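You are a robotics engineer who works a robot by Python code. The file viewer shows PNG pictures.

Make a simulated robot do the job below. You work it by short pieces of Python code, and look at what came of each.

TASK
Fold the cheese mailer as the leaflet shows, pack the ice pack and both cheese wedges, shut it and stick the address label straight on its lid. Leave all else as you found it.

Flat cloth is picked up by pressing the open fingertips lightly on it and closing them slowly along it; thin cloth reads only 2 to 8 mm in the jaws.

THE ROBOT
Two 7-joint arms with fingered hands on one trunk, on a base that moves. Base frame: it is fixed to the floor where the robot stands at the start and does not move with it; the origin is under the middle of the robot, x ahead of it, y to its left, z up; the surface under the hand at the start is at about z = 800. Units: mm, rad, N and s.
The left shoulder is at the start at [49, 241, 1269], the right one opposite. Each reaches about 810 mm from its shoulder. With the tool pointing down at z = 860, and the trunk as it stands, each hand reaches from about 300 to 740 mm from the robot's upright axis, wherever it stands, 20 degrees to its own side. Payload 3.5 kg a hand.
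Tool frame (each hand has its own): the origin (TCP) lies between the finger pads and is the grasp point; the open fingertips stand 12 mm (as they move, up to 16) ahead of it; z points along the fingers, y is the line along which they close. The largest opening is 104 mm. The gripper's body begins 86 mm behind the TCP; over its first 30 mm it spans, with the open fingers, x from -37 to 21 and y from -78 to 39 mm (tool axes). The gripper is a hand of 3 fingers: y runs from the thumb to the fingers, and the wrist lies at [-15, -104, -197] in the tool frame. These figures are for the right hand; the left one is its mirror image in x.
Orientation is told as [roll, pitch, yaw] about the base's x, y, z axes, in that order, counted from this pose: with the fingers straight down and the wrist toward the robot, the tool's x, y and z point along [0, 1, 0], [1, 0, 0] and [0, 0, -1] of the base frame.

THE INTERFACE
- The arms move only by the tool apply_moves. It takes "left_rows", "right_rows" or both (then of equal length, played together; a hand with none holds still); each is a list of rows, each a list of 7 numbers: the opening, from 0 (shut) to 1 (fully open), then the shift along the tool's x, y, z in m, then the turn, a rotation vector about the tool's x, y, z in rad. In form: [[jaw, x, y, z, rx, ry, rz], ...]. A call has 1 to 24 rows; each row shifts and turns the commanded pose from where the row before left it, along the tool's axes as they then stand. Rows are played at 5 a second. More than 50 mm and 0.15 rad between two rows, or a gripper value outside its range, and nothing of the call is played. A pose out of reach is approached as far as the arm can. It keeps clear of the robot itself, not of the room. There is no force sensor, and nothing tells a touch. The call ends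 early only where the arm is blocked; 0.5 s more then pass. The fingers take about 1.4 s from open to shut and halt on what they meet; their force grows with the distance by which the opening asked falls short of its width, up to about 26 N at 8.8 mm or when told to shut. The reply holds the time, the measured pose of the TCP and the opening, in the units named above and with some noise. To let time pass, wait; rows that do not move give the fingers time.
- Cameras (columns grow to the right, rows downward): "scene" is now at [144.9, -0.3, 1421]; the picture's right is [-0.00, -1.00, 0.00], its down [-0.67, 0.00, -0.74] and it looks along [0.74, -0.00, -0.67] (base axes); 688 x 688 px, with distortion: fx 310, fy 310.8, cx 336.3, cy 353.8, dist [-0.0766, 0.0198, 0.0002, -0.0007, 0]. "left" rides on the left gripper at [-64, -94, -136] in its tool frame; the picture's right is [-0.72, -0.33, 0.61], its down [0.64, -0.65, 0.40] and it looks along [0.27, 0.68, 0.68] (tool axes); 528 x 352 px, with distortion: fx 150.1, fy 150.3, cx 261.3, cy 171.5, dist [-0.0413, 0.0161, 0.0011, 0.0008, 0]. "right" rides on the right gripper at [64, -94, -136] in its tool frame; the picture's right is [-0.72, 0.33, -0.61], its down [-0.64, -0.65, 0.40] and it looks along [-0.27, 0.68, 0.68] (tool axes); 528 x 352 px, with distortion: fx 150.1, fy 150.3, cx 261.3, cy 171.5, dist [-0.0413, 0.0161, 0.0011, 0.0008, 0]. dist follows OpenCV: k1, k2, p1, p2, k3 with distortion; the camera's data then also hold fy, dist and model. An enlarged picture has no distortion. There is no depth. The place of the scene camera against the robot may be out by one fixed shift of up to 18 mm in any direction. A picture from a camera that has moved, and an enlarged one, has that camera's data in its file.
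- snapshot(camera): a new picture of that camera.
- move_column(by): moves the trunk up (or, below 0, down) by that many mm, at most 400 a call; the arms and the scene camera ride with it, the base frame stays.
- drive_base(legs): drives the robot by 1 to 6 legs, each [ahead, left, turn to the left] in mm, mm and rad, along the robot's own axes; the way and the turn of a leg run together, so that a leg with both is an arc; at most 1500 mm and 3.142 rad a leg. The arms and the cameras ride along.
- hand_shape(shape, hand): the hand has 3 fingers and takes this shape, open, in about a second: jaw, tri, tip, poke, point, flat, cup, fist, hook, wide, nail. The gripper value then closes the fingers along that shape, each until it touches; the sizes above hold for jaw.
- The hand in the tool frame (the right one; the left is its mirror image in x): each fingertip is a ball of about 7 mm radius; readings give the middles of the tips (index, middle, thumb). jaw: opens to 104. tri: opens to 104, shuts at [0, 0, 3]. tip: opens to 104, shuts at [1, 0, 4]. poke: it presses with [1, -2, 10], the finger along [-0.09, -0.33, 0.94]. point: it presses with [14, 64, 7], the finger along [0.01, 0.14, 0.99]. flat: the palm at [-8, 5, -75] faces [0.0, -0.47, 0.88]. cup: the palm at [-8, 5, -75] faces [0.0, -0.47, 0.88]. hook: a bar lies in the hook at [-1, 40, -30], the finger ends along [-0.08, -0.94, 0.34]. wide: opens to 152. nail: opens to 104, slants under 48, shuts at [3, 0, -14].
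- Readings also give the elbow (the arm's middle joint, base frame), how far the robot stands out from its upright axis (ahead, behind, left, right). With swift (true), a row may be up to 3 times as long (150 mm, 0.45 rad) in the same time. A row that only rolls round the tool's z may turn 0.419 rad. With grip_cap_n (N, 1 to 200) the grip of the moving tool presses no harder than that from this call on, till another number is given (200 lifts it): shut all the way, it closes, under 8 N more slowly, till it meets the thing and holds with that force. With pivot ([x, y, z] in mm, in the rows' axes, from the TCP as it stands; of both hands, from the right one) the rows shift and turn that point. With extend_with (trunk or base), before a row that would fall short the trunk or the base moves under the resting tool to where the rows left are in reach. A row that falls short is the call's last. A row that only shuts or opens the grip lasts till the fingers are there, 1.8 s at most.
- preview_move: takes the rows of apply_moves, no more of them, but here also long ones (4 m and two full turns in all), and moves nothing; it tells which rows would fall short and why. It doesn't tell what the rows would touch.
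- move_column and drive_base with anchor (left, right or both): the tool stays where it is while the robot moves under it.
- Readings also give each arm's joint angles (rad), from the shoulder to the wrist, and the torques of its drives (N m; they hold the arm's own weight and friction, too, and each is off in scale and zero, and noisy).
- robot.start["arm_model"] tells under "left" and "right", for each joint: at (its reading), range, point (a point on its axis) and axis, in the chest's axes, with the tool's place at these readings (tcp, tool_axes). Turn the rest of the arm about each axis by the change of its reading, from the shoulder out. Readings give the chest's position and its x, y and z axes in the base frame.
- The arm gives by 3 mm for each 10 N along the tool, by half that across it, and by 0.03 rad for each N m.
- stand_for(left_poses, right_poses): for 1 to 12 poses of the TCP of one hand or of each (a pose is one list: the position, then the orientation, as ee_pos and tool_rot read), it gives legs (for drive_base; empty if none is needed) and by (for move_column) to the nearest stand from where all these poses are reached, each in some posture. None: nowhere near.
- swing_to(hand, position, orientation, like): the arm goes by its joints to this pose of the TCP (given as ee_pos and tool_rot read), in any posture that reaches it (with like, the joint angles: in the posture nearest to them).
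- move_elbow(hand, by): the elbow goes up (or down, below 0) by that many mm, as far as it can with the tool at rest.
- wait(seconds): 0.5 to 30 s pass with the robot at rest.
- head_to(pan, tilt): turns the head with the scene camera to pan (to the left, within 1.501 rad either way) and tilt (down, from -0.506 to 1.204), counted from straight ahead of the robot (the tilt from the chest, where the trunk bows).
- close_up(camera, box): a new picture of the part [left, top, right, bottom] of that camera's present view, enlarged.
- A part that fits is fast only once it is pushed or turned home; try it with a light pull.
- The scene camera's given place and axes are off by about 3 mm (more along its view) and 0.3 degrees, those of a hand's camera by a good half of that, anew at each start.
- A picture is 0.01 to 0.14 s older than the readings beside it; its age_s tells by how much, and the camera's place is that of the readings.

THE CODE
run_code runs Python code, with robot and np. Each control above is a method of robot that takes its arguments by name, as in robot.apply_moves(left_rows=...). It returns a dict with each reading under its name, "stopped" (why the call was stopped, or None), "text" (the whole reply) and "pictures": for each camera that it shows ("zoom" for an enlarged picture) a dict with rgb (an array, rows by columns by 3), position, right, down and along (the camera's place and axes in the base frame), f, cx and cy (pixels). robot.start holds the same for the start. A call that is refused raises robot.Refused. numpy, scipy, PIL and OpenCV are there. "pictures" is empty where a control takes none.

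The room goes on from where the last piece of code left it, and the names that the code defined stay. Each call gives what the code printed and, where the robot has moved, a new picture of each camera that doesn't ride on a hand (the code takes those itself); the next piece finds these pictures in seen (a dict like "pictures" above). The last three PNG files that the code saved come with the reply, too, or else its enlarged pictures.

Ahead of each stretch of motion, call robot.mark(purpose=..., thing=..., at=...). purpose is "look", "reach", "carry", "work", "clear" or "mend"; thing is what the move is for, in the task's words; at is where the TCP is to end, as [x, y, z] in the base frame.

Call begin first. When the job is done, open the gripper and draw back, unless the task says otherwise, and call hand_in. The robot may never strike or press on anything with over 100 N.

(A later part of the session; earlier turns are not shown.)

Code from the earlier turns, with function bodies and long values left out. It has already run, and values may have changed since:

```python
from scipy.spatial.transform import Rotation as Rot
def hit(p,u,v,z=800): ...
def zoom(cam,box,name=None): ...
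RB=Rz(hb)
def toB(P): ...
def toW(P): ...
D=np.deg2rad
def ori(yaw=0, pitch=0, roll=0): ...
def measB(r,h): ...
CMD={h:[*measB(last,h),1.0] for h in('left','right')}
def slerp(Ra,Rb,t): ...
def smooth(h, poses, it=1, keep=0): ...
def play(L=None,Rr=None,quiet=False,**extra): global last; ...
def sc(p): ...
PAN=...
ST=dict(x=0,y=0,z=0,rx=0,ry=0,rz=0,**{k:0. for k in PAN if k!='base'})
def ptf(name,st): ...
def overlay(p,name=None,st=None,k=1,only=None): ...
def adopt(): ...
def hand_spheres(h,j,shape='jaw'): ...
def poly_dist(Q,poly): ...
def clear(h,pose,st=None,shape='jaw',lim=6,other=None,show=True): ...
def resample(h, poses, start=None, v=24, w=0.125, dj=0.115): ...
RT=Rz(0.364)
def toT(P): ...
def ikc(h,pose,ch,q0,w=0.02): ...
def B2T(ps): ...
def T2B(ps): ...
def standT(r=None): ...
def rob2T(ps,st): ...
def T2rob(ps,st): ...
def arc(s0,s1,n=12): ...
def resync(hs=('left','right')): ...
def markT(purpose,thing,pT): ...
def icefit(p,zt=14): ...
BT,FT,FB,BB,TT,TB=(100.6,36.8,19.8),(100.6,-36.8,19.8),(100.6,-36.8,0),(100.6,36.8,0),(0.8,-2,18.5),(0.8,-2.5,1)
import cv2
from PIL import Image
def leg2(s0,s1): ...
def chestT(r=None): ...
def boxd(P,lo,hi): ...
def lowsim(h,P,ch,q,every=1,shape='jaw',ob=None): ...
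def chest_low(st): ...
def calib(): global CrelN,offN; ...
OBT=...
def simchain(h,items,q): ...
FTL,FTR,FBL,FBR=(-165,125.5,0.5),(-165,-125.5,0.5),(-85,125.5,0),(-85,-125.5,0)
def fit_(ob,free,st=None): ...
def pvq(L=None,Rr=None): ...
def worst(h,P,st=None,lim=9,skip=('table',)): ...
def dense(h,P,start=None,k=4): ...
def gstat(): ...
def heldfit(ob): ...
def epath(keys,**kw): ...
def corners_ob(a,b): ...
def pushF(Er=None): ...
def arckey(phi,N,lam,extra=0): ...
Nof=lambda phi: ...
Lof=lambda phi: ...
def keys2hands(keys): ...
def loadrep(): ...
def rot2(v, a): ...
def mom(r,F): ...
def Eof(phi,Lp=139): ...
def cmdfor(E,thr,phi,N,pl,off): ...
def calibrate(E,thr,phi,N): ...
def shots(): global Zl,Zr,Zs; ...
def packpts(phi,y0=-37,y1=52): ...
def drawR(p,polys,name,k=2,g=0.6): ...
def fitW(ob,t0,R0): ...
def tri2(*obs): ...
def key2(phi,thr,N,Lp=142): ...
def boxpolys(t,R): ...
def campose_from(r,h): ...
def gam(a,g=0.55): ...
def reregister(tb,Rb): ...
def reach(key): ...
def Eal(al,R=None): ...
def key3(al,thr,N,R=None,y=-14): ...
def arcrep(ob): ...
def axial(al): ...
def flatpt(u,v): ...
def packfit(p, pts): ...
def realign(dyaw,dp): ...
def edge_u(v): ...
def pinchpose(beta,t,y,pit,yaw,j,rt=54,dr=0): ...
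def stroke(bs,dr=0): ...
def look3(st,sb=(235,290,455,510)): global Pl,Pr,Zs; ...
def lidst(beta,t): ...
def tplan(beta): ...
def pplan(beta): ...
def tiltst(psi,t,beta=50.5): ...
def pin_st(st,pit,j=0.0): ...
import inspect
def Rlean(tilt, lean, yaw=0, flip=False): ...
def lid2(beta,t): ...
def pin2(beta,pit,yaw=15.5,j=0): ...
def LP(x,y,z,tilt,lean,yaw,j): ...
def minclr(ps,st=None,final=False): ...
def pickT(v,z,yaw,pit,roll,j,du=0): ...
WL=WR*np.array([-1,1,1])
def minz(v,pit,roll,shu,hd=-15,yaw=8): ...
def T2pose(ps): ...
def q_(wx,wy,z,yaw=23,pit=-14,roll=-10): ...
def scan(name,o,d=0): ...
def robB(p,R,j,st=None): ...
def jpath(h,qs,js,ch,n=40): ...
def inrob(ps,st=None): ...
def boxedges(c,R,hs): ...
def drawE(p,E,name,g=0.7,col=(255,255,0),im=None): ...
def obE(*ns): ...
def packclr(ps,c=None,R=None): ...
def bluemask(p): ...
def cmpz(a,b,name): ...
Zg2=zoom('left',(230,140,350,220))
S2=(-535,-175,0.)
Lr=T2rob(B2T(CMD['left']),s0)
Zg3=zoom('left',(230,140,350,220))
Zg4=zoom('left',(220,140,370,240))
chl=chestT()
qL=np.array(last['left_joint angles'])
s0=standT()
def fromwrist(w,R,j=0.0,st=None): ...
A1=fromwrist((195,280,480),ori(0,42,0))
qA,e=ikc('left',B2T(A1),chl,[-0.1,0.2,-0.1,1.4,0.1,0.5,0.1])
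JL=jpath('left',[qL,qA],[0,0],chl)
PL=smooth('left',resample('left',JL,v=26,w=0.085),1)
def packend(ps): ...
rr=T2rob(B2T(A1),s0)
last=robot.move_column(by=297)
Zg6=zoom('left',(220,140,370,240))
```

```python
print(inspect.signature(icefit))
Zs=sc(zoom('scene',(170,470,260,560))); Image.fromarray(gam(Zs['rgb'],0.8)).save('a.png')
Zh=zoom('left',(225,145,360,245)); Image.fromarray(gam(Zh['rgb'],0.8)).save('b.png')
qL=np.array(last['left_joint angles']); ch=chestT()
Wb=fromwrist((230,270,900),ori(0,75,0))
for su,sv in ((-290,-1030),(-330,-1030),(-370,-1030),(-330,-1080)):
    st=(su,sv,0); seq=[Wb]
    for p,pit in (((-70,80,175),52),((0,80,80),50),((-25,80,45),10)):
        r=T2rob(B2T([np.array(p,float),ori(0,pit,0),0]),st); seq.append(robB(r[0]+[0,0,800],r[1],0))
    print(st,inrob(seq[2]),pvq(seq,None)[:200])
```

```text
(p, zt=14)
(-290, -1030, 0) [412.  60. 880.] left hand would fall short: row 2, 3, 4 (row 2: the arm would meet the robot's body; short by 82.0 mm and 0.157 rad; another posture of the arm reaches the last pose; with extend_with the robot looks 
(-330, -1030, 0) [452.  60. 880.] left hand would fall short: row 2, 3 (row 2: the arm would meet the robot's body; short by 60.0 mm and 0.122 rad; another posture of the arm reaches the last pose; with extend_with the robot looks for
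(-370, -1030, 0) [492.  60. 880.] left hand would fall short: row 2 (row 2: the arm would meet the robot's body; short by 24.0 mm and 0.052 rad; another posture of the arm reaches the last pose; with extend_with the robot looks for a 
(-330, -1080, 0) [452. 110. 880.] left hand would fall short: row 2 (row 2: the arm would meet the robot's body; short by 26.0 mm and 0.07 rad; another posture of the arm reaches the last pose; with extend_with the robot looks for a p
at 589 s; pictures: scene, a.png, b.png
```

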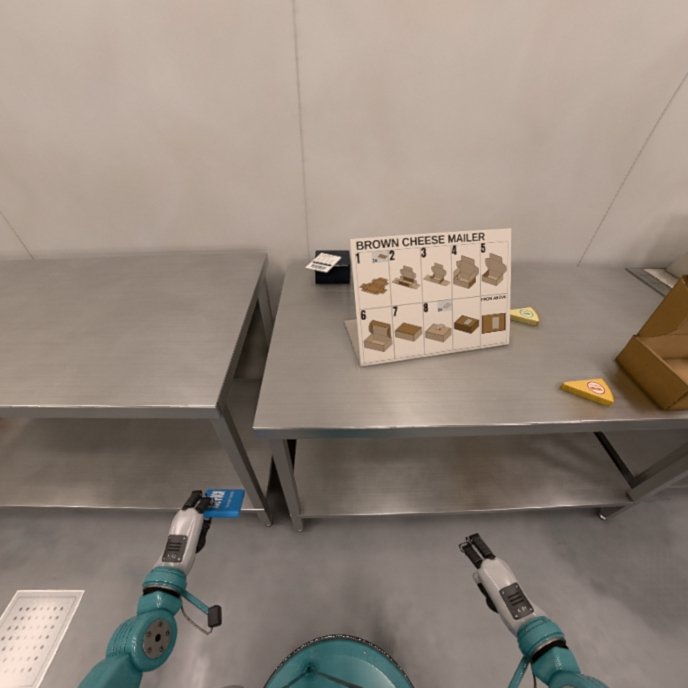

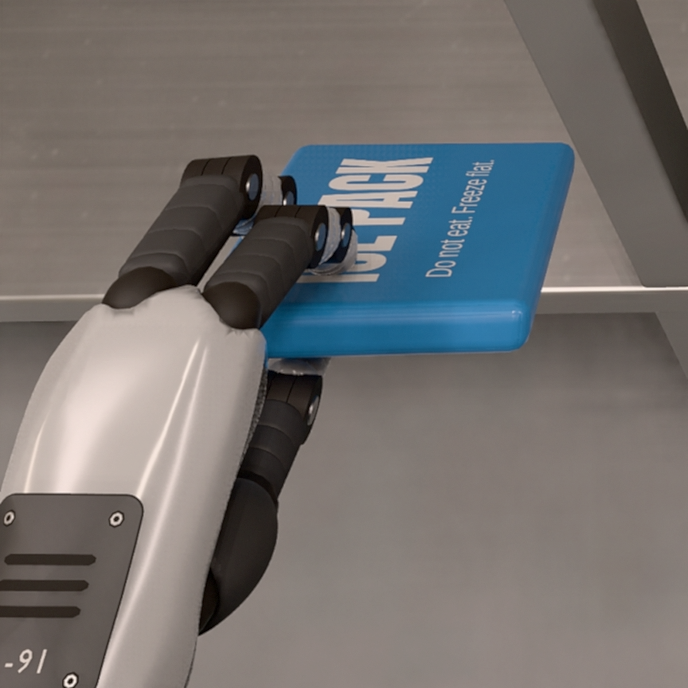

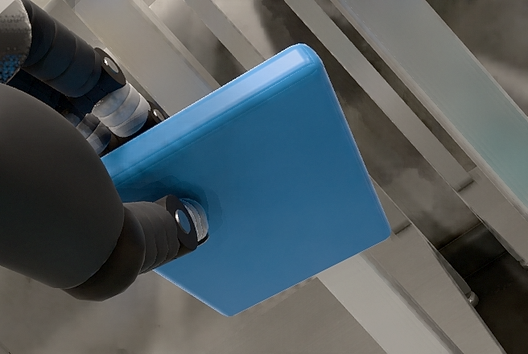

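```python
import itertools
from scipy.optimize import least_squares
def toolW(h='left',r=None):
    r=r or last; p,R=measB(r,h); return toW(p),RB@R
def dirv(p,u,v):
    d=p['along']+p['right']*(u-p['cx'])/p['f']+p['down']*(v-p['cy'])/p['f']; return d/np.linalg.norm(d)
SG=np.array(list(itertools.product((-1,1),repeat=3)))
def packfit(lines,x0=(-15,0,42,0,0.08,0),rad=4.5,hs=(44,7,69)):
    pw,Rw=toolW(); hs=np.array(hs,float)
    def res(x):
        R=Rw@Rot.from_rotvec(x[3:]).as_matrix(); c=pw+Rw@x[:3]; V=c+(SG*(hs-rad))@R.T; o=[]
        for p,a,b,w in lines:
            da,db=dirv(p,*a),dirv(p,*b); n=np.cross(da,db); n/=np.linalg.norm(n)
            if n@(c-p['position'])>0: n=-n
            d=np.sort((V-p['position'])@n)[::-1][:2]+rad; o+=list(w*d)
        o.append(0.7*((Rot.from_rotvec(x[3:]).as_matrix().T@(np.array([0,1.2,2.5])-x[:3]))[1]))
        return o
    f=least_squares(res,np.array(x0,float),x_scale=[1,1,1,.02,.02,.02]); print(np.round(f.x[:3],1),np.round(np.degrees(f.x[3:]),1),np.round(f.fun,1))
    return f.x[:3],Rot.from_rotvec(f.x[3:]).as_matrix()
lines=[(Zh,(102,158),(295,45),1),(Zh,(322,60),(391,228),1),(Zh,(388,237),(233,316),1),(Zh,(226,315),(155,272),1),
       (Zs,(305,144),(565,143),.3),(Zs,(574,155),(528,340),.3),(Zs,(515,351),(275,358),.3)]
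PKc,PKR=packfit(lines); packfit(lines[:4]); packfit(lines[:4],rad=6)
```

```text
[-6.4  0.3 44.8] [ 1.7 10.   3.6] [ 0.4 -0.7  0.1 -0.9  0.3  0.1 -0.3 -0.8 -0.7 -0.8  0.1 -0.2  0.8  0.5 -0.7]
[-14.   26.8  97.1] [-11.6 -16.1 -47.8] [ 1.  -1.   2.3 -2.2  0.  -0.   0.6 -0.6 -0. ]
[-13.9  26.3  96.3] [-11.4 -16.3 -48.6] [ 0.4 -0.4  0.9 -0.9  0.  -0.   0.3 -0.3 -0. ]
at 589 s; pictures: none, as the robot has not moved
```

```python
PKc=np.array([-6.4,0.3,44.8]); PKR=Rot.from_rotvec(np.radians([1.7,10,3.6])).as_matrix(); PH=np.array([44,7,69.])
def packpose(xe,yc,ze,th,j=0.0,yaw=0):
    # pack with its lower far bottom edge at (xe,yc,ze), sloping th degrees; gives the TCP pose
    Rp=ori(yaw,90-th,0); c=np.array([xe,yc,ze])-Rp@np.array([0,-7,69.]); R=Rp@PKR.T
    return [c-R@PKc,R,j]
def packpts(ps):
    g=np.array(list(itertools.product(np.linspace(-40,40,5),(-3,3),np.linspace(-65,65,9)))); return ps[0]+(PKc+g@PKR.T)@ps[1].T
def packbox(ps,st=None,lim=25):
    st=st or ST; C=packpts(ps); o={}
    for n in PAN:
        Rp,t=ptf(n,st); Q=(C-t)@Rp; d=(np.hypot(poly_dist(Q[:,:2],PAN[n][2]),np.maximum(np.abs(Q[:,2]-1.5)-1.5,0))-4).min()
        if d<lim and n[:2] not in('fe','be'): o[n]=round(float(d))
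    return o
for th in (50,44,40,36):
    ps=packpose(76,60,5,th); print(th,np.round(ps[0]),clear('left',ps,ST,lim=22,show=False),packbox(ps))
seqB=[packpose(-20,45,118,18),packpose(20,52,95,28),packpose(55,58,50,38),packpose(76,60,5,41)]
for ps in seqB: print(np.round(ps[0]),clear('left',ps,ST,lim=22,show=False),packbox(ps))
for st in ((-295,-1130,0),(-305,-1110,0),(-310,-1150,0),(-420,-1110,0)):
    seq=[Wb]
    for ps in seqB:
        r=T2rob(B2T(ps),st); seq.append(robB(r[0]+[0,0,800],r[1],0))
    print(st,[inrob(x).tolist() for x in seq[1:]],pvq(seq,None)[:160])
```

```text
50 [ 8. 74. 94.] {} {'base': 4, 'back': -1, 'sideL': 23, 'topL': 18, 'inL': 17}
44 [-1. 74. 86.] {} {'base': 4, 'back': 0, 'sideL': 23, 'topL': 18, 'inL': 17}
40 [-7. 74. 81.] {'thumb-front': 12.9} {'base': 4, 'back': 1, 'sideL': 23, 'topL': 18, 'inL': 17}
36 [-12.  74.  75.] {'thumb-front': 0.2, 'thumb-inL': 21.0} {'base': 4, 'back': 1, 'sideL': 23, 'topL': 18, 'inL': 17}
[-125.   59.  157.] {} {}
[-77.  66. 152.] {} {}
[-30.  72. 123.] {} {'back': 24, 'topL': 20, 'inL': 19}
[-5. 74. 82.] {'thumb-front': 16.1} {'base': 4, 'back': 1, 'sideL': 23, 'topL': 18, 'inL': 17}
(-295, -1130, 0) [[292.0, 136.0, 957.0], [340.0, 144.0, 952.0], [386.0, 151.0, 923.0], [411.0, 154.0, 882.0]] every row is in reach
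(-305, -1110, 0) [[302.0, 116.0, 957.0], [350.0, 124.0, 952.0], [396.0, 131.0, 923.0], [421.0, 134.0, 882.0]] every row is in reach
(-310, -1150, 0) [[307.0, 156.0, 957.0], [355.0, 164.0, 952.0], [401.0, 171.0, 923.0], [426.0, 174.0, 882.0]] every row is in reach
(-420, -1110, 0) [[417.0, 116.0, 957.0], [465.0, 124.0, 952.0], [511.0, 131.0, 923.0], [536.0, 134.0, 882.0]] every row is in reach
at 589 s; pictures: scene
```

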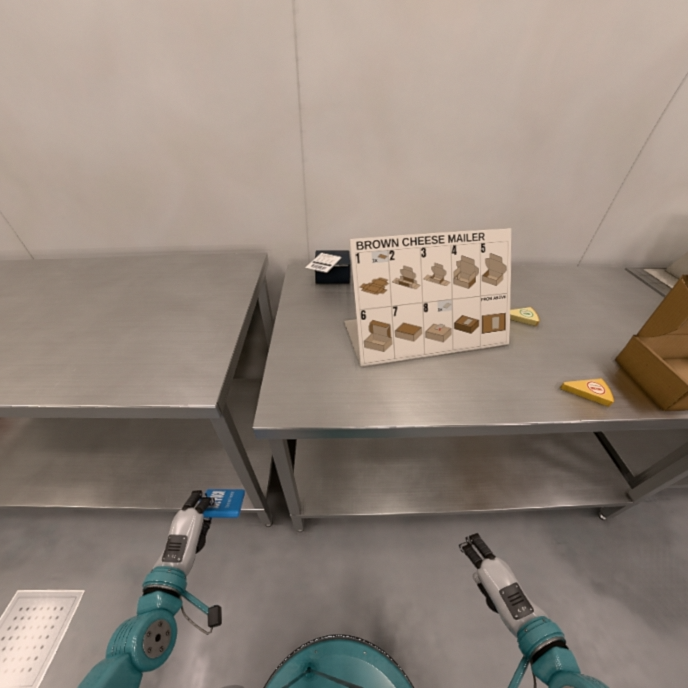

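```python
SC=(-298,-1125,0.)
r=T2rob(B2T(packpose(-35,45,125,16)),SC); LC=robB(r[0]+[0,0,800],r[1],0.0); print(inrob(LC))
c0=CMD['left']; mid=[(c0[0]+LC[0])/2+RB.T@RT@np.array([15,25,0.]),slerp(c0[1],LC[1],0.55),0.0]
PL=smooth('left',resample('left',[mid,LC],v=27,w=0.08),3)
qR=np.array(last['right_joint angles']); qRt=qR+np.array([-0.05,-0.1,0.1,-0.35,-0.1,0,0]); JR=jpath('right',[qR,qRt],[0.4,0.4],ch,n=8); print(inrob(JR[-1]))
print(len(PL),pvq(PL,JR)); print([packend(x).tolist() for x in PL[::3]])
markT('carry','ice pack',B2T(packpose(70,60,5,41))[0])
play(PL,JR,quiet=True); gstat(); print(last['stands out'])
Zg7=zoom('left',(220,140,370,240)); cmpz(Zg6,Zg7,'a.png')
```

```text
[279. 131. 960.]
[ 216. -349.  565.]
12 every row is in reach
[[478.0, 241.0, 644.0], [463.0, 211.0, 733.0], [439.0, 173.0, 814.0], [408.0, 129.0, 886.0]]
left [[-5.6, 12.3, 3.2], [12.5, 13.8, 3.2], [1.4, -10.4, 1.4]] 13.5 err [-3.1  1.2 -1.4] [-0.   0.2 -0.4] [-0.78  0.36 -0.51  2.25  0.48  0.85 -0.61]
right [[5.7, 26.5, 4.1], [-10.9, 28.0, 3.5], [0.1, -27.8, 2.6]] 40.8 err [ 0.8 -0.5 -0.3] [-0.1  0.1 -0.1] [-0.52  0.52 -0.32  1.39  1.12  0.36 -0.94]
[292.0, 240.0, 402.0, 453.0]
at 591 s; pictures: scene, a.png
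```

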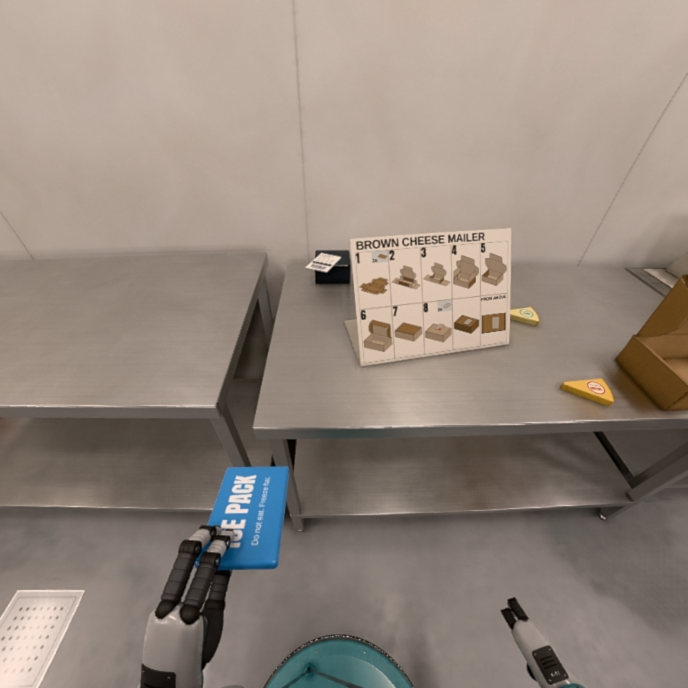

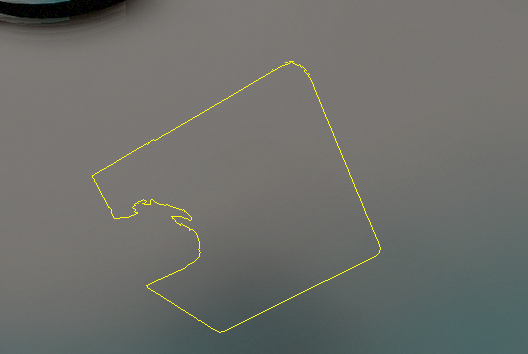

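```python
Pl=robot.snapshot(camera='left')['pictures']['left']; Image.fromarray(cv2.resize(gam(Pl['rgb'],0.8),None,fx=2,fy=2,interpolation=cv2.INTER_CUBIC)).save('a.png')
print(np.round(T2rob([toT(Pl['position']),np.eye(3),0],standT())[0]+[0,0,800])); print(last['left_joint torques'])
Pr=robot.snapshot(camera='right')['pictures']['right']; Image.fromarray(cv2.resize(gam(Pr['rgb'],0.8),None,fx=2,fy=2,interpolation=cv2.INTER_CUBIC)).save('b.png')
```

```text
[113.  85. 909.]
[-3.26, 0.59, -0.99, 5.2, -0.58, 0.94, 0.17]
at 591 s; pictures: a.png, b.png
```

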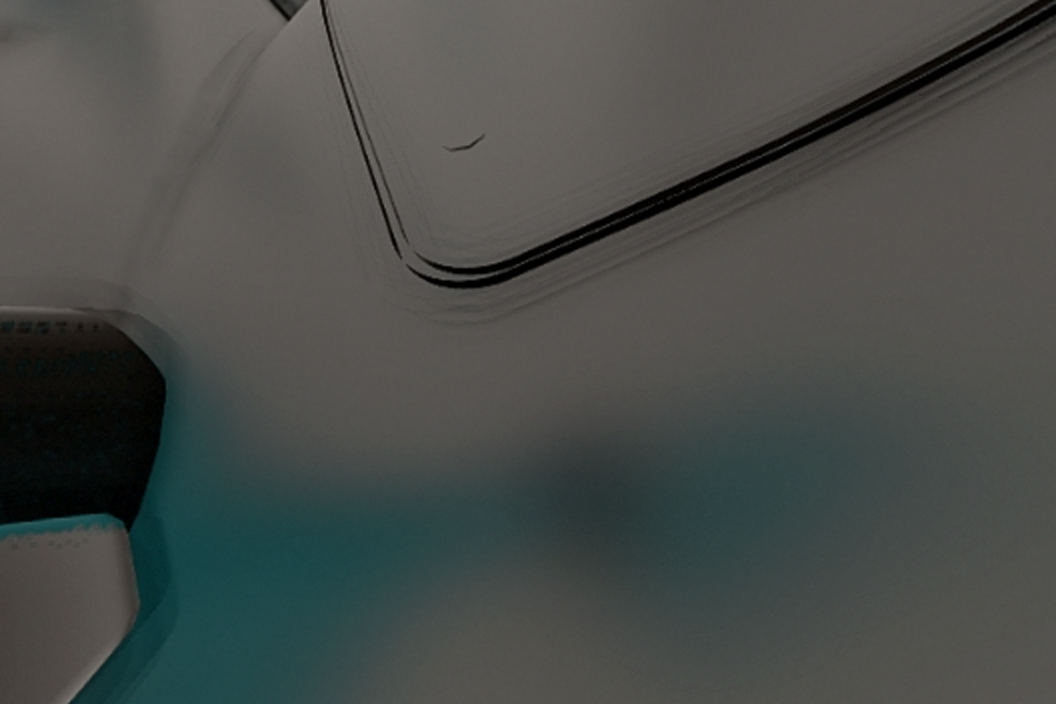

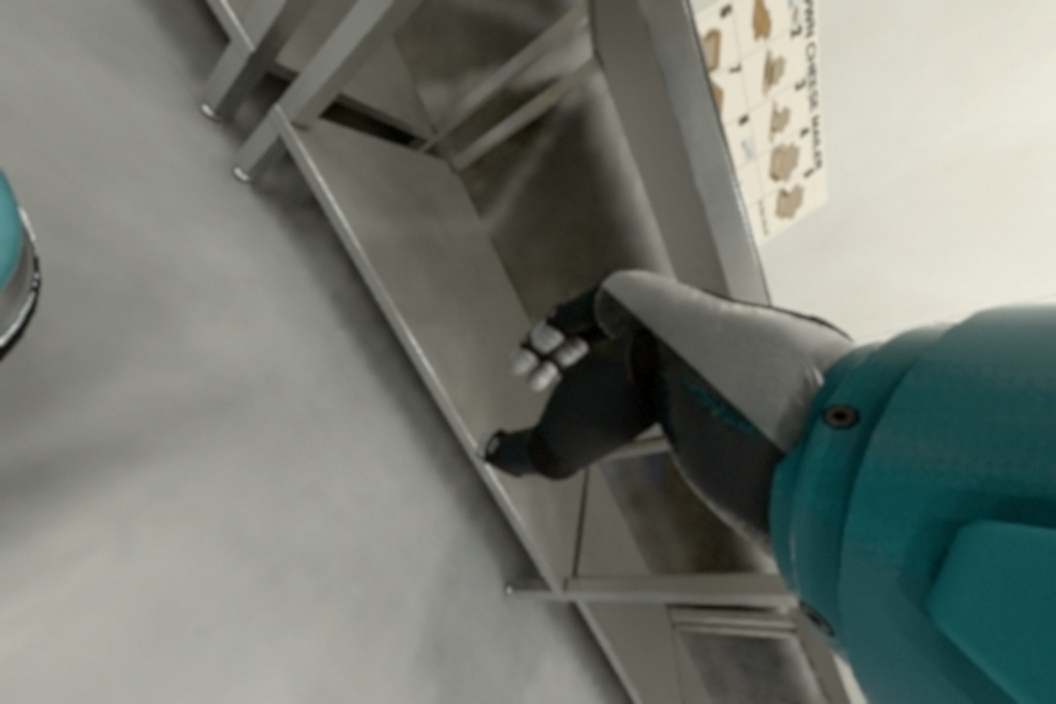

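```python
SC=(-302,-1160,0.)
r=T2rob(B2T(packpose(-4,42,128,16)),SC); LC=robB(r[0]+[0,0,800],r[1],0.0); print(inrob(LC))
PL=resample('left',[LC],v=18); play(PL,None,quiet=True)
s0=standT(); Lr=T2rob(B2T(CMD['left']),s0)
legs=[leg2(s0,(-400,-1130,0.)),leg2((-400,-1130,0.),SC)]; print(np.round(legs,3))
legs=[leg2(s0,(SC[0]-12,SC[1],0.))]
print([packbox(T2B(rob2T(Lr,(s0[0]+(SC[0]-s0[0])*t,s0[1]+(SC[1]-s0[1])*t,0))),lim=45) for t in (0.75,0.8,0.85,0.9,0.95,1)])
last=robot.drive_base(legs=[leg2(s0,SC)]); print(last['stopped'],np.round(standT(),1)); resync(); gstat()
Zg7=zoom('left',(220,140,370,240)); cmpz(Zg6,Zg7,'a.png')
Pl=robot.snapshot(camera='left')['pictures']['left']; q=dict(Pl); q['rgb']=gam(Pl['rgb'],0.8); overlay(q,'b.png',k=2,only=('front','back','lid','topL','topR','wingL'))
```

```text
[314. 164. 963.]
[[ 139.1  -955.03    0.  ]
 [  98.    -30.      0.  ]]
[{}, {}, {}, {'topL': 44}, {'topL': 45, 'wingL': 37}, {}]
None [ -311.2 -1156.3    -0.4]
left [[-2.8, 12.1, 3.4], [12.5, 13.8, 3.2], [1.4, -10.4, 1.4]] 13.6 err [0. 0. 0.] [0. 0. 0.] [-0.72  0.4  -0.4   2.27  0.6   0.76 -0.58]
right [[5.7, 26.5, 4.1], [-10.9, 28.0, 3.5], [0.1, -27.8, 2.6]] 40.8 err [0. 0. 0.] [0. 0. 0.] [-0.52  0.52 -0.32  1.4   1.12  0.36 -0.94]
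at 598 s; pictures: scene, a.png, b.png
```

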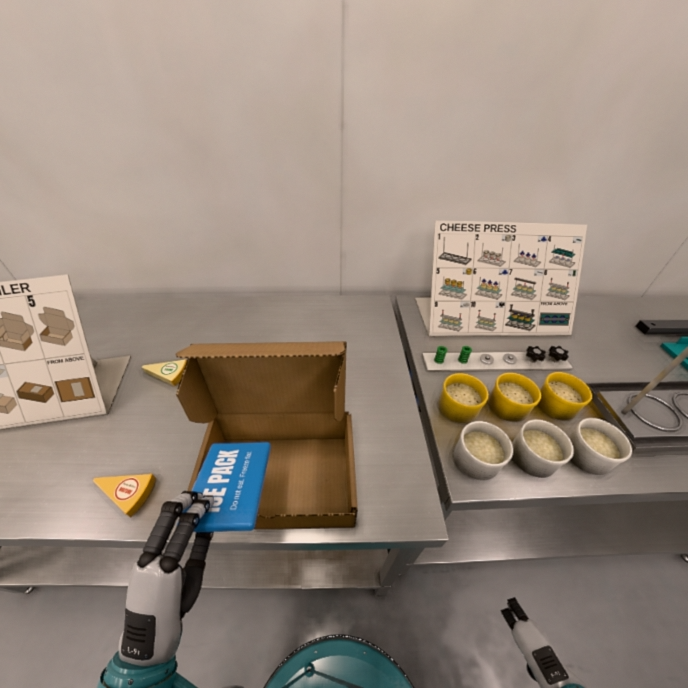

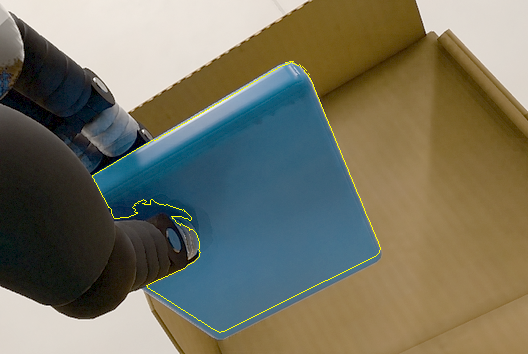

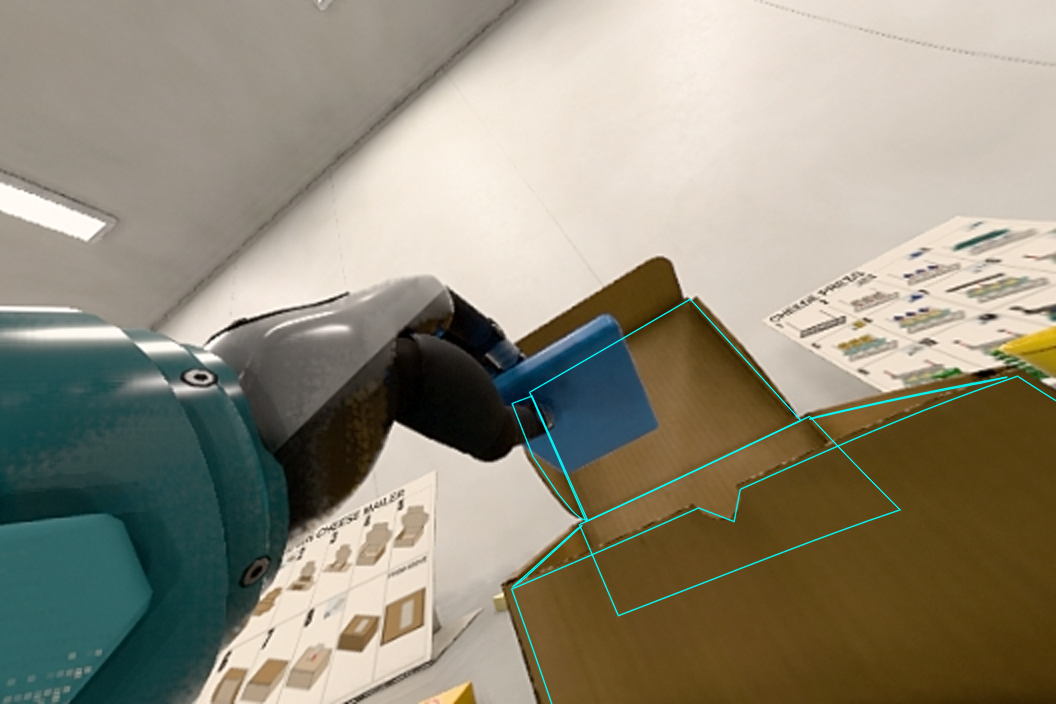

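```python
Z1=sc(zoom('scene',(165,330,375,540))); Image.fromarray(gam(Z1['rgb'],0.7)).save('a.png')
Z2=zoom('left',(235,115,525,310)); Image.fromarray(gam(Z2['rgb'],0.7)).save('b.png')
Zh=zoom('left',(225,145,360,245)); Image.fromarray(gam(Zh['rgb'],0.8)).save('c.png')
```

```text
at 598 s; pictures: a.png, b.png, c.png
```

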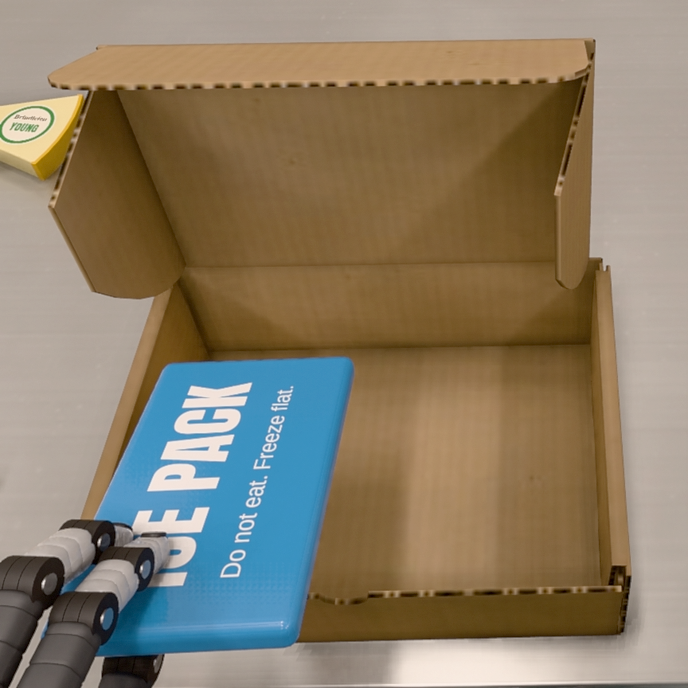

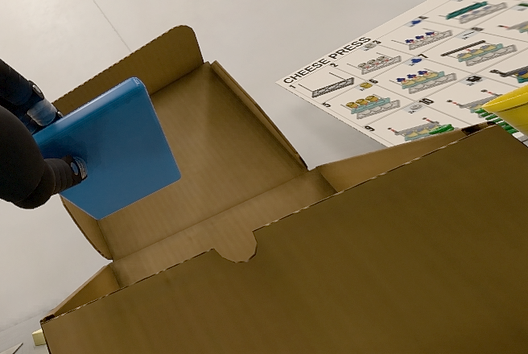

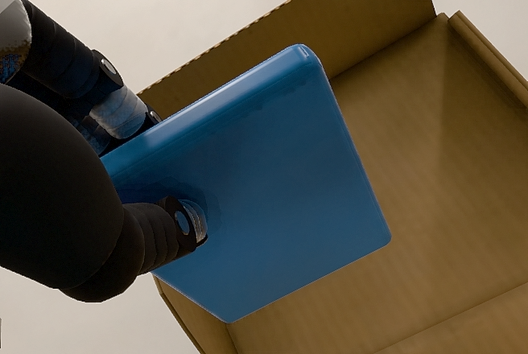

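```python
ob=[((Z1,622,589),'front',FTR),((Z1,617,634),'front',FBR),((Z1,98,46),'lid',(331,117,0)),((Z1,595,40),'lid',(331,-117,0)),
    ((Z1,186,267),'lid',(167,117,3)),((Z1,52,207),'wingL',(300,190,0)),((Z1,94,291),'wingL',(239,190,0)),((Z1,558,193),'wingR',(300,-190,1.5)),
    ((Z1,590,344),'base',(83,-121,3)),((Z1,209,350),'base',(83,121,3)),((Z1,60,86),'tuck',(405,102,1.5)),((Z1,570,78),'tuck',(405,-102,1.5)),
    ((Z2,43,322),'front',FTL),((Z2,498,123),'front',FTR),((Z2,112,261),'lid',(167,117,3)),((Z2,308,170),'lid',(167,-117,3)),((Z2,211,62),'lid',(331,-117,3))]
S1=dict(ST); fit_(ob,['x','y','rz','lid','tuck','wingL','wingR','front'],S1); overlay(Z1,'a.png',st=S1); overlay(Z2,'b.png',st=S1,k=2,only=('front','lid','topL','topR'))
lines=[(Zh,(101,158),(295,45),1),(Zh,(322,62),(391,231),1),(Zh,(388,243),(235,323),1),(Zh,(226,323),(155,277),1),
       (Z1,(175,363),(345,356),.4),(Z1,(353,370),(299,636),.4),(Z1,(290,646),(100,656),.4),(Z1,(163,368),(97,510),.4)]
PKc,PKR=packfit(lines,x0=(-6,0,45,0.03,0.17,0.06))
```

```text
{'x': -1.0, 'y': 0.5, 'rz': 0.0, 'lid': -0.1, 'tuck': 63.8, 'wingL': 86.5, 'wingR': 104.7, 'front': 85.7} res [0.6  0.84 1.1  1.42 1.19 0.42 0.97 0.49 1.76 1.27 1.6  1.8  3.07 3.07 3.88 3.09 2.41]
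[-5.5  0.9 45.9] [ 2.4 11.2  2.6] [ 0.2 -1.1 -0.  -1.1  0.4 -0.  -0.3 -0.8 -0.5 -0.7  0.3 -0.3  0.8  0.5 -0.1 -0.5 -1.4]
at 598 s; pictures: a.png, b.png
```

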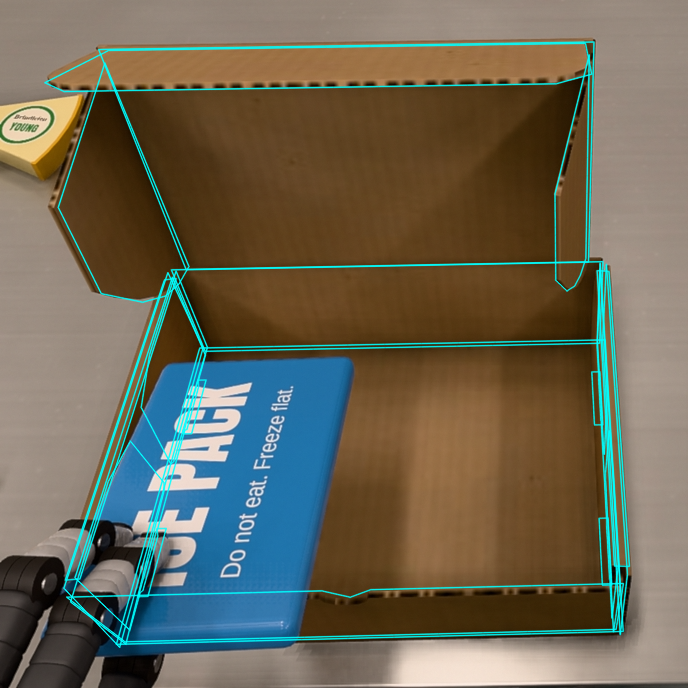

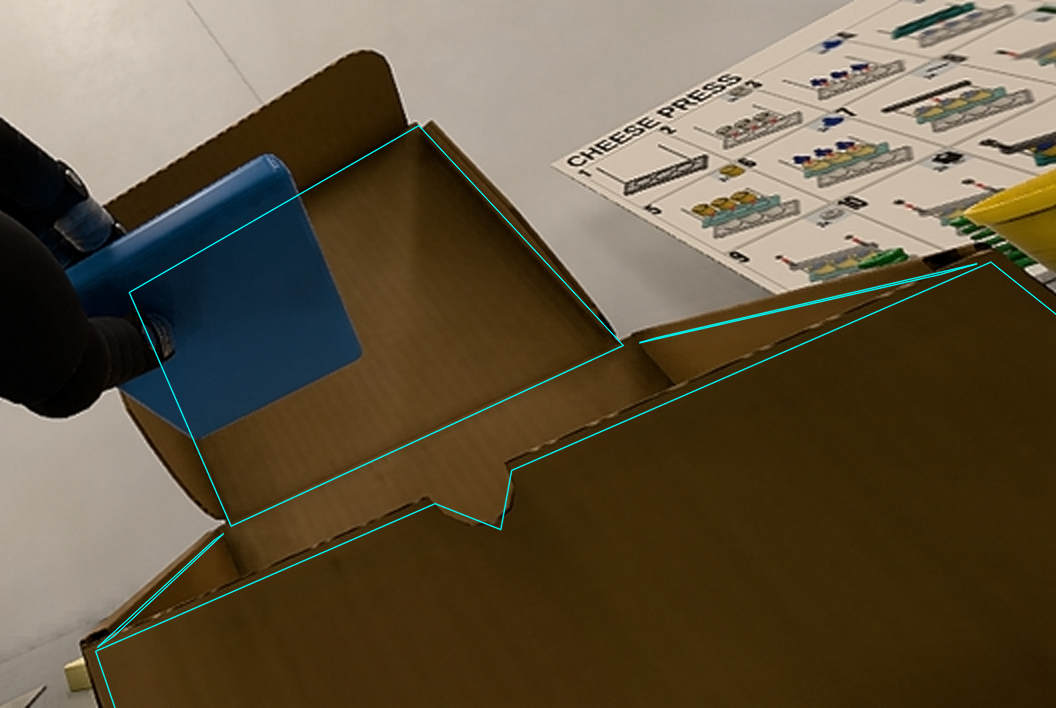

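```python
ST.update({k:float(v) for k,v in S1.items()}); adopt()
XE,YC=72,61
G=packpose(XE,YC,4.0,40.5); print(np.round(G[0],1),clear('left',G,ST,lim=20,show=False))
def restang(ps,th0=60):
    S_,N_=hand_spheres('left',ps[2]); C=S_[:,:3]@ps[1].T+ps[0]; T_=np.isin(N_,['thumb','ttip'])
    prev=None
    for th in np.arange(th0,-0.1,-0.5):
        Rp=ori(0,90-th,0); c=np.array([XE,YC,3.5])-Rp@np.array([0,-7,69.]); Q=(C-c)@Rp; d=boxd(Q,-(PH-4.5),PH-4.5)-4.5-S_[:,3]
        if d[T_].min()<0: return th,round(float(d[~T_].min()))
    return 0,None
def thumbpose(x,z,pit,j):
    R=ori(0,pit,0)@Rot.from_rotvec([0,D(-8),0]).as_matrix(); return [np.array([x,G[0][1]+1,z])-R@np.array([0,-(7.5+51.5*j),2.5]),R,j]
print('thumb now',np.round(G[0]+G[1]@np.array([0,-11,2]),1), np.degrees(np.arcsin(G[1][2,1])))
for x,z,pit,j in [(-4,66,50,0.25),(-12,60,47,0.33),(-22,55,43,0.4),(-32,50,37,0.45),(-42,47,30,0.5),(-50,45,24,0.55),(-57,44,19,0.55),(-63,45,15,0.55),(-69,48,13,0.55),(-70,60,13,0.55)]:
    ps=thumbpose(x,z,pit,j); print(x,z,pit,np.round(ps[0]),restang(ps),clear('left',ps,ST,lim=14,show=False))
```

```text
[-11.4  75.2  80.2] {'thumb-front': 10.3}
thumb now [-16.7  74.2  70.4] 51.591280267806816
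-4 66 50 [ 7. 77. 83.] (np.float64(43.5), 13) {}
-12 60 47 [ 3. 77. 80.] (np.float64(39.5), 18) {}
-22 55 43 [-3. 77. 76.] (np.float64(36.5), 19) {}
-32 50 37 [-9. 77. 70.] (np.float64(33.0), 18) {}
-42 47 30 [-14.  77.  66.] (np.float64(30.0), 16) {}
-50 45 24 [-18.  77.  62.] (np.float64(27.0), 14) {}
-57 44 19 [-24.  77.  58.] (np.float64(23.0), 12) {'thumb-front': 12.9}
-63 45 15 [-29.  77.  57.] (np.float64(19.0), 12) {'thumb-front': 10.1}
-69 48 13 [-35.  77.  58.] (0, None) {'thumb-front': 6.0, 'ttip-front': 10.6}
-70 60 13 [-36.  77.  70.] (0, None) {'thumb-front': 6.6, 'ttip-front': 10.5}
at 598 s; pictures: none, as the robot has not moved
```

```python
way=[packpose(25,52,92,29),packpose(54,58,46,38),packpose(68,YC,14,40.5),G]
PL=smooth('left',resample('left',way,v=20,w=0.09),1,keep=1); PL=PL[:-1]+[[(PL[-2][0]+2*G[0])/3,G[1],0.0],G]
dn=dense('left',PL,k=3); print(len(PL),worst('left',dn,ST,lim=16)); o={}
for x in dn:
    for k,v in packbox(x).items(): o[k]=min(o.get(k,99),v)
print(o,pvq(PL,None))
robot.mark(purpose='carry',thing='ice pack',at=[float(x) for x in toW(G[0])])
play(PL,None)
Z1=sc(zoom('scene',(165,330,375,540))); overlay(Z1,'a.png',only=('front','back','topL','topR'))
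Pl=zoom('left',(200,110,440,270)); q=dict(Pl); q['rgb']=gam(Pl['rgb'],0.7); overlay(q,'b.png',k=2,only=('front','back','topL'))
Zw=sc(zoom('scene',(75,445,175,545))); Image.fromarray(gam(Zw['rgb'],0.9)).save('c.png')
```

```text
9 {'thumb-front': 10.3}
{'topL': 17, 'inL': 16, 'back': 5, 'sideL': 23, 'base': 3} every row is in reach
left tcp [-11.38  76.3   79.9 ] err [ 0.06  1.12 -0.29] rot err deg [0.22 0.04 0.15] gap 13.7 q [-0.47  0.01 -0.06  2.2   0.87 -0.06 -0.73]
right tcp [-223.97 -455.05 -234.  ] err [ 0.02 -0.22 -0.1 ] rot err deg [ 0. -0.  0.] gap 40.8 q [-0.52  0.52 -0.32  1.4   1.12  0.36 -0.94]
at 600 s; pictures: scene, a.png, b.png, c.png
```

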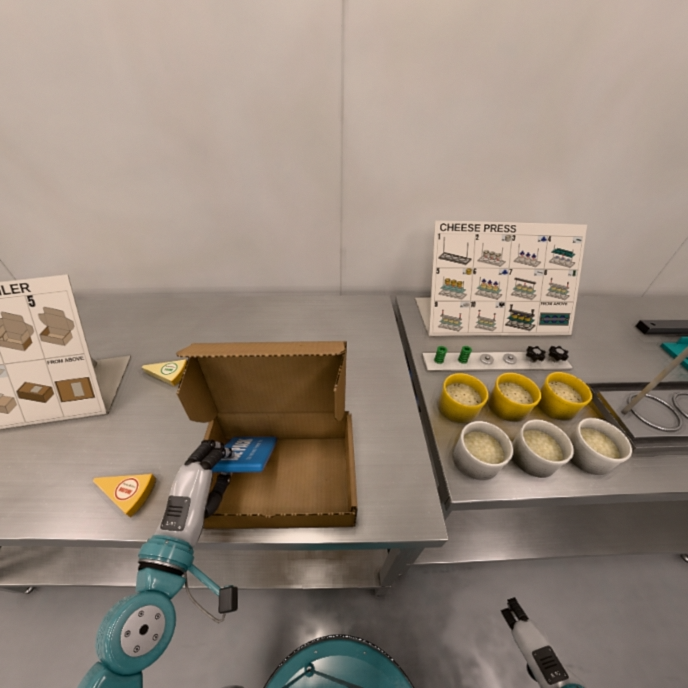

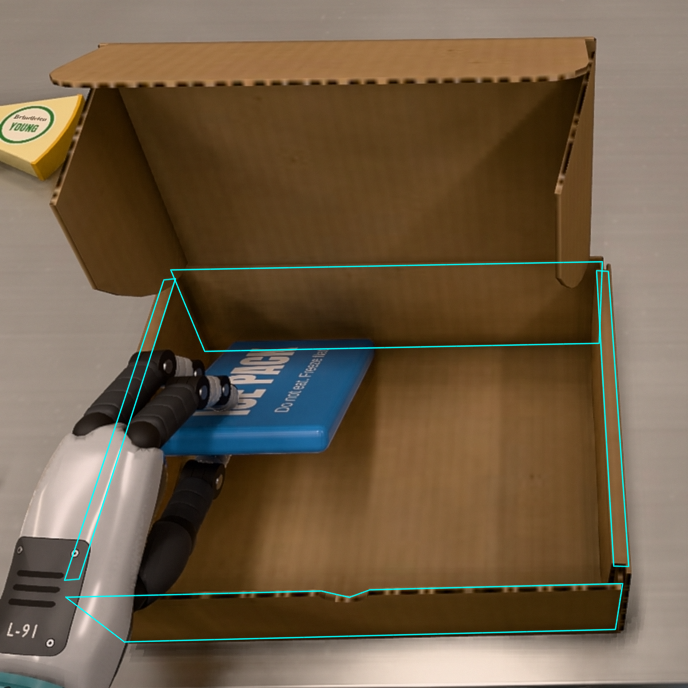

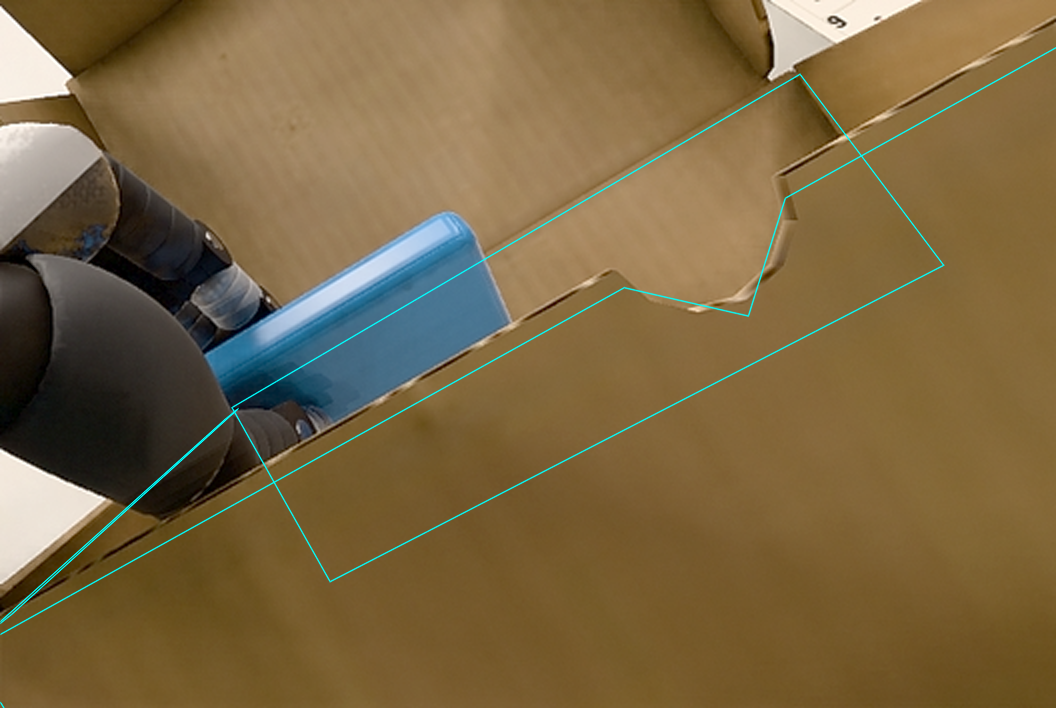

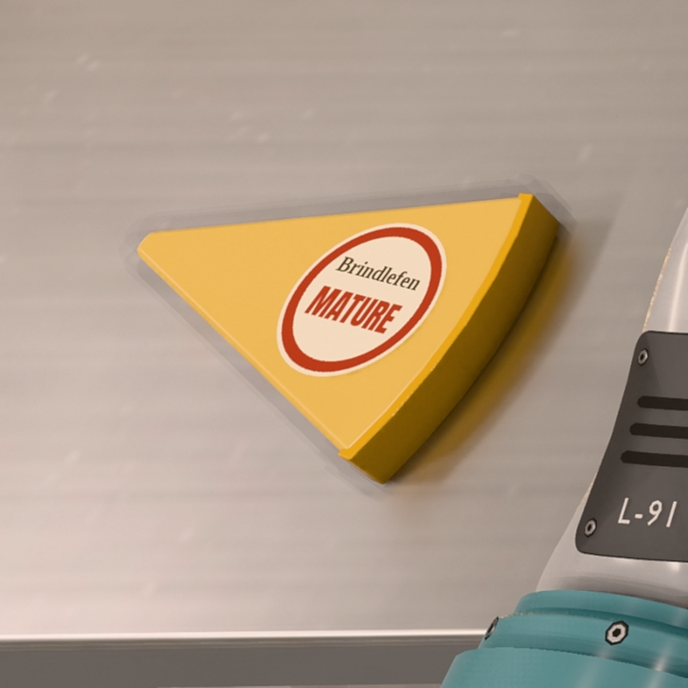

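```python
def wedge_from(p,tip,c1,c2,z=819.5):
    t,a,b=[toB(hit(p,*x,z)) for x in (tip,c1,c2)]; m=(a+b)/2; ax=(t-m); L=np.linalg.norm(ax); ax/=L
    print('tip',np.round(t,1),'corners',np.round(a,1),np.round(b,1),'len',round(L,1),'w',round(np.linalg.norm(a-b),1),'dir',round(np.degrees(np.arctan2(ax[1],ax[0])),1)); return t,m,ax
W1=wedge_from(Zw,(143,243),(526,195),(343,456)); print(np.round(toB(hit(Zw,560,225,800)),1),np.round(toB(hit(Zw,385,483,800)),1))
Zw2=sc(zoom('scene',(130,340,200,410))); Image.fromarray(gam(Zw2['rgb'],0.9)).save('a.png')
print(BT,FT,FB,BB,TT,TB)
rel=[thumbpose(x,z,pit,j) for x,z,pit,j in [(-21,65,50,0.22),(-27,59,46,0.33),(-35,53,40,0.42),(-43,47,33,0.48),(-50,43,26,0.52),(-56,40,19,0.55),(-61,39,13,0.55),(-66,40,10,0.55),(-69,46,9,0.55),(-70,62,10,0.55),(-73,84,12,0.57)]]
for ps in rel: print(np.round(ps[0]),restang(ps)[0],clear('left',ps,ST,lim=12,show=False))
```

```text
tip [ -9.  340.8  19.5] corners [  2.6 237.8  19.5] [-67.3 255.7  19.5] len 96.9 w 72.2 dir 76.1
[  2.6 235.9   0. ] [-67.6 253.8   0. ]
(100.6, 36.8, 19.8) (100.6, -36.8, 19.8) (100.6, -36.8, 0) (100.6, 36.8, 0) (0.8, -2, 18.5) (0.8, -2.5, 1)
[-11.  77.  81.] 37.5 {}
[-12.  77.  78.] 35.0 {}
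[-14.  77.  74.] 32.0 {}
[-17.  77.  67.] 28.5 {}
[-20.  77.  60.] 26.0 {}
[-23.  77.  54.] 23.5 {}
[-27.  77.  49.] 20.5 {}
[-31.  77.  49.] 15.5 {'thumb-front': 10.2}
[-34.  77.  54.] 0 {'thumb-front': 8.1, 'ttip-front': 10.5}
[-35.  77.  71.] 0 {'thumb-front': 8.4, 'ttip-front': 10.7}
[-37.  77.  94.] 0 {'thumb-front': 10.0, 'ttip-front': 9.4}
at 600 s; pictures: a.png
```

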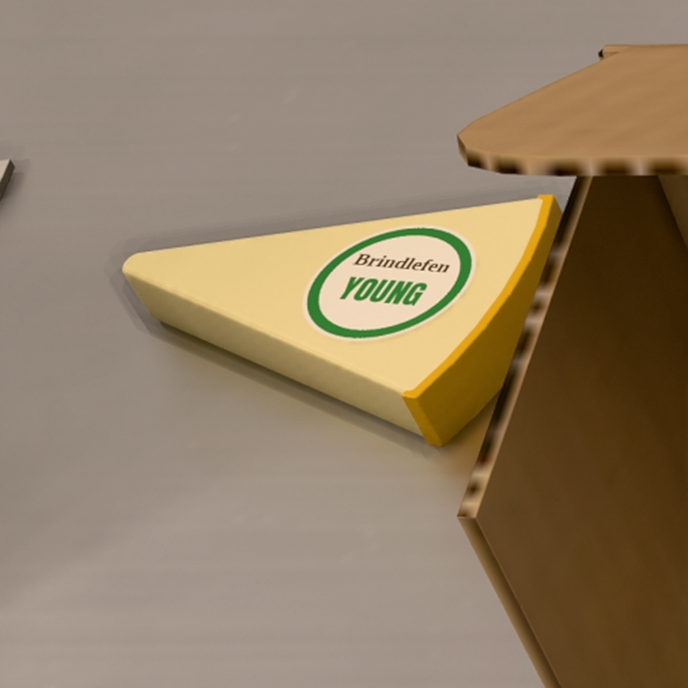

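```python
W2=wedge_from(Zw2,(128,262),(549,195),(408,395))
def wgrasp(W,z,j,s=64,pit=0):
    t,m,ax=W; yaw=np.degrees(np.arctan2(ax[1],ax[0]))-90; R=ori(yaw,pit,0); p=t-ax*s; return [np.array([p[0],p[1],z]),R,j]
A1=wgrasp(W1,62,0.68,pit=2)
out=[[np.array([-47,105,122.]),ori(-4,12,-4),0.6],[np.array([-50,165,122.]),ori(-9,8,-2),0.65],[np.array([-33,250,98.]),ori(-13,3,0),0.68],A1]
tail=resample('left',out,start=rel[-1],v=30)
PL=rel+tail
for _ in range(2):
    Q=[list(x) for x in PL]
    for i in range(len(rel),len(PL)-1): Q[i][0]=0.25*PL[i-1][0]+0.5*PL[i][0]+0.25*PL[i+1][0]
    PL=Q
print(len(PL),worst('left',dense('left',PL),ST,lim=18),pvq(PL,None))
_=lowsim('left',[B2T(x) for x in PL],chestT(),last['left_joint angles'],every=3,ob={'leaf':OBT['leaf']})
```

```text
tip [279.7 372.7  19.5] corners [302.6 270.8  19.5] [230.9 281.8  19.5] len 97.3 w 72.5 dir 82.4
19 {'thumb-front': 7.9, 'ttip-front': 8.8, 'middle-wingL': 14.1, 'ttip-inL': 13.7, 'ttip-topL': 12.9, 'ttip-sideL': 16.9, 'thumb-topL': 17.8} left hand would fall short: row 11, 12, 13 (row 11: joint 4 at its end (1 is at the shoulder); short by 10.0 mm and 0.017 rad; another posture of the arm reaches the last pose; with extend_with the robot looks for a place from which the rows are in reach)
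0 [-0.47 -0.09 -0.01  2.24  0.78 -0.17 -0.77] 0.0 el [-386. -943.  936.] {}
3 [-0.39 -0.38  0.13  2.37  0.42 -0.71 -0.6 ] 0.0 el [ -353. -1025.   940.] {}
6 [-0.19 -0.38  0.12  2.41  0.07 -1.22 -0.32] 0.0 el [ -300. -1026.   923.] {}
9 [-0.14 -0.38  0.1   2.48  0.01 -1.38 -0.29] 0.0 el [ -286. -1026.   921.] {}
12 [ 0.09 -0.15  0.27  2.49  0.24 -1.71 -0.28] 28.8 el [-223. -955.  899.] {}
15 [ 0.12  0.02  0.52  2.45  0.49 -1.81 -0.4 ] 0.0 el [-216. -896.  898.] {}
18 [ 0.14  0.15  0.63  2.16  0.6  -1.7  -0.58] 0.0 el [-212. -857.  903.] {}
at 600 s; pictures: scene
```

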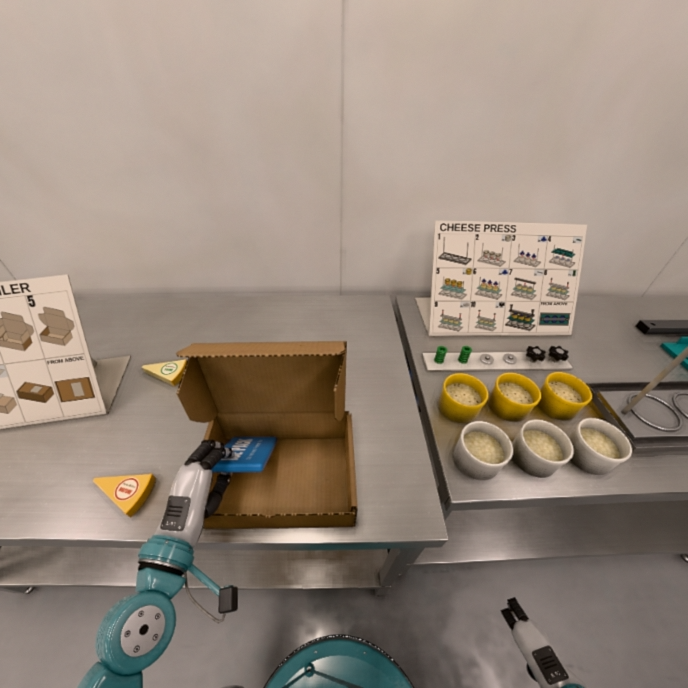

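```python
def thumbpose(x,z,pit,j,yaw=0,ro=-8):
    R=ori(yaw,pit,0)@Rot.from_rotvec([0,D(ro),0]).as_matrix(); return [np.array([x,G[0][1]+1,z])-R@np.array([0,-(7.5+51.5*j),2.5]),R,j]
rel=[thumbpose(*a) for a in [(-21,65,50,0.22),(-27,59,46,0.33),(-35,53,40,0.42),(-43,47,33,0.48),(-50,43,26,0.52),(-56,40,19,0.55),(-61,39,13,0.55),(-66,40,9,0.55),(-69,46,6,0.54,-2),(-69,62,3,0.52,-7),(-72,84,1,0.5,-14)]]
out=[[np.array([-52,96,116.]),ori(-23,-1,-5),0.48],[np.array([-58,160,120.]),ori(-25,-1,-3),0.52],[np.array([-36,250,98.]),ori(-17,1,0),0.66],A1]
PL=rel+resample('left',out,start=rel[-1],v=28)
for _ in range(1):
    Q=[list(x) for x in PL]
    for i in range(len(rel),len(PL)-1): Q[i][0]=0.25*PL[i-1][0]+0.5*PL[i][0]+0.25*PL[i+1][0]
    PL=Q
print(len(PL),worst('left',dense('left',PL),ST,lim=18),pvq(PL,None))
_=lowsim('left',[B2T(x) for x in PL],chestT(),last['left_joint angles'],every=2,ob={'leaf':OBT['leaf']})
```

```text
20 {'thumb-front': 9.5, 'ttip-front': 10.1, 'ttip-topL': 17.6, 'middle-wingL': 15.5} every row is in reach
0 [-0.47 -0.09 -0.01  2.24  0.78 -0.17 -0.77] 0.0 el [-386. -943.  936.] {}
2 [-0.43 -0.3   0.09  2.33  0.57 -0.52 -0.68] 0.0 el [ -370. -1003.   940.] {}
4 [-0.33 -0.38  0.12  2.4   0.26 -0.88 -0.46] 0.0 el [ -338. -1026.   934.] {}
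6 [-0.19 -0.38  0.12  2.41  0.07 -1.22 -0.32] 0.0 el [ -300. -1026.   923.] {}
8 [-0.09 -0.37  0.13  2.41  0.02 -1.43 -0.3 ] 0.0 el [ -275. -1022.   917.] {}
10 [ 0.1  -0.28  0.14  2.44  0.11 -1.8  -0.36] 0.0 el [-221. -997.  907.] {}
12 [ 0.19  0.    0.2   2.48  0.42 -1.99 -0.28] 0.0 el [-193. -910.  900.] {}
14 [ 0.18  0.13  0.36  2.44  0.61 -1.98 -0.33] 0.0 el [-197. -867.  903.] {}
16 [ 0.16  0.18  0.49  2.36  0.64 -1.89 -0.4 ] 0.0 el [-206. -851.  905.] {}
18 [ 0.13  0.19  0.58  2.24  0.63 -1.76 -0.49] 0.0 el [-215. -844.  906.] {}
19 [ 0.11  0.19  0.61  2.16  0.63 -1.67 -0.53] 0.0 el [-220. -845.  905.] {}
at 600 s; pictures: scene
```

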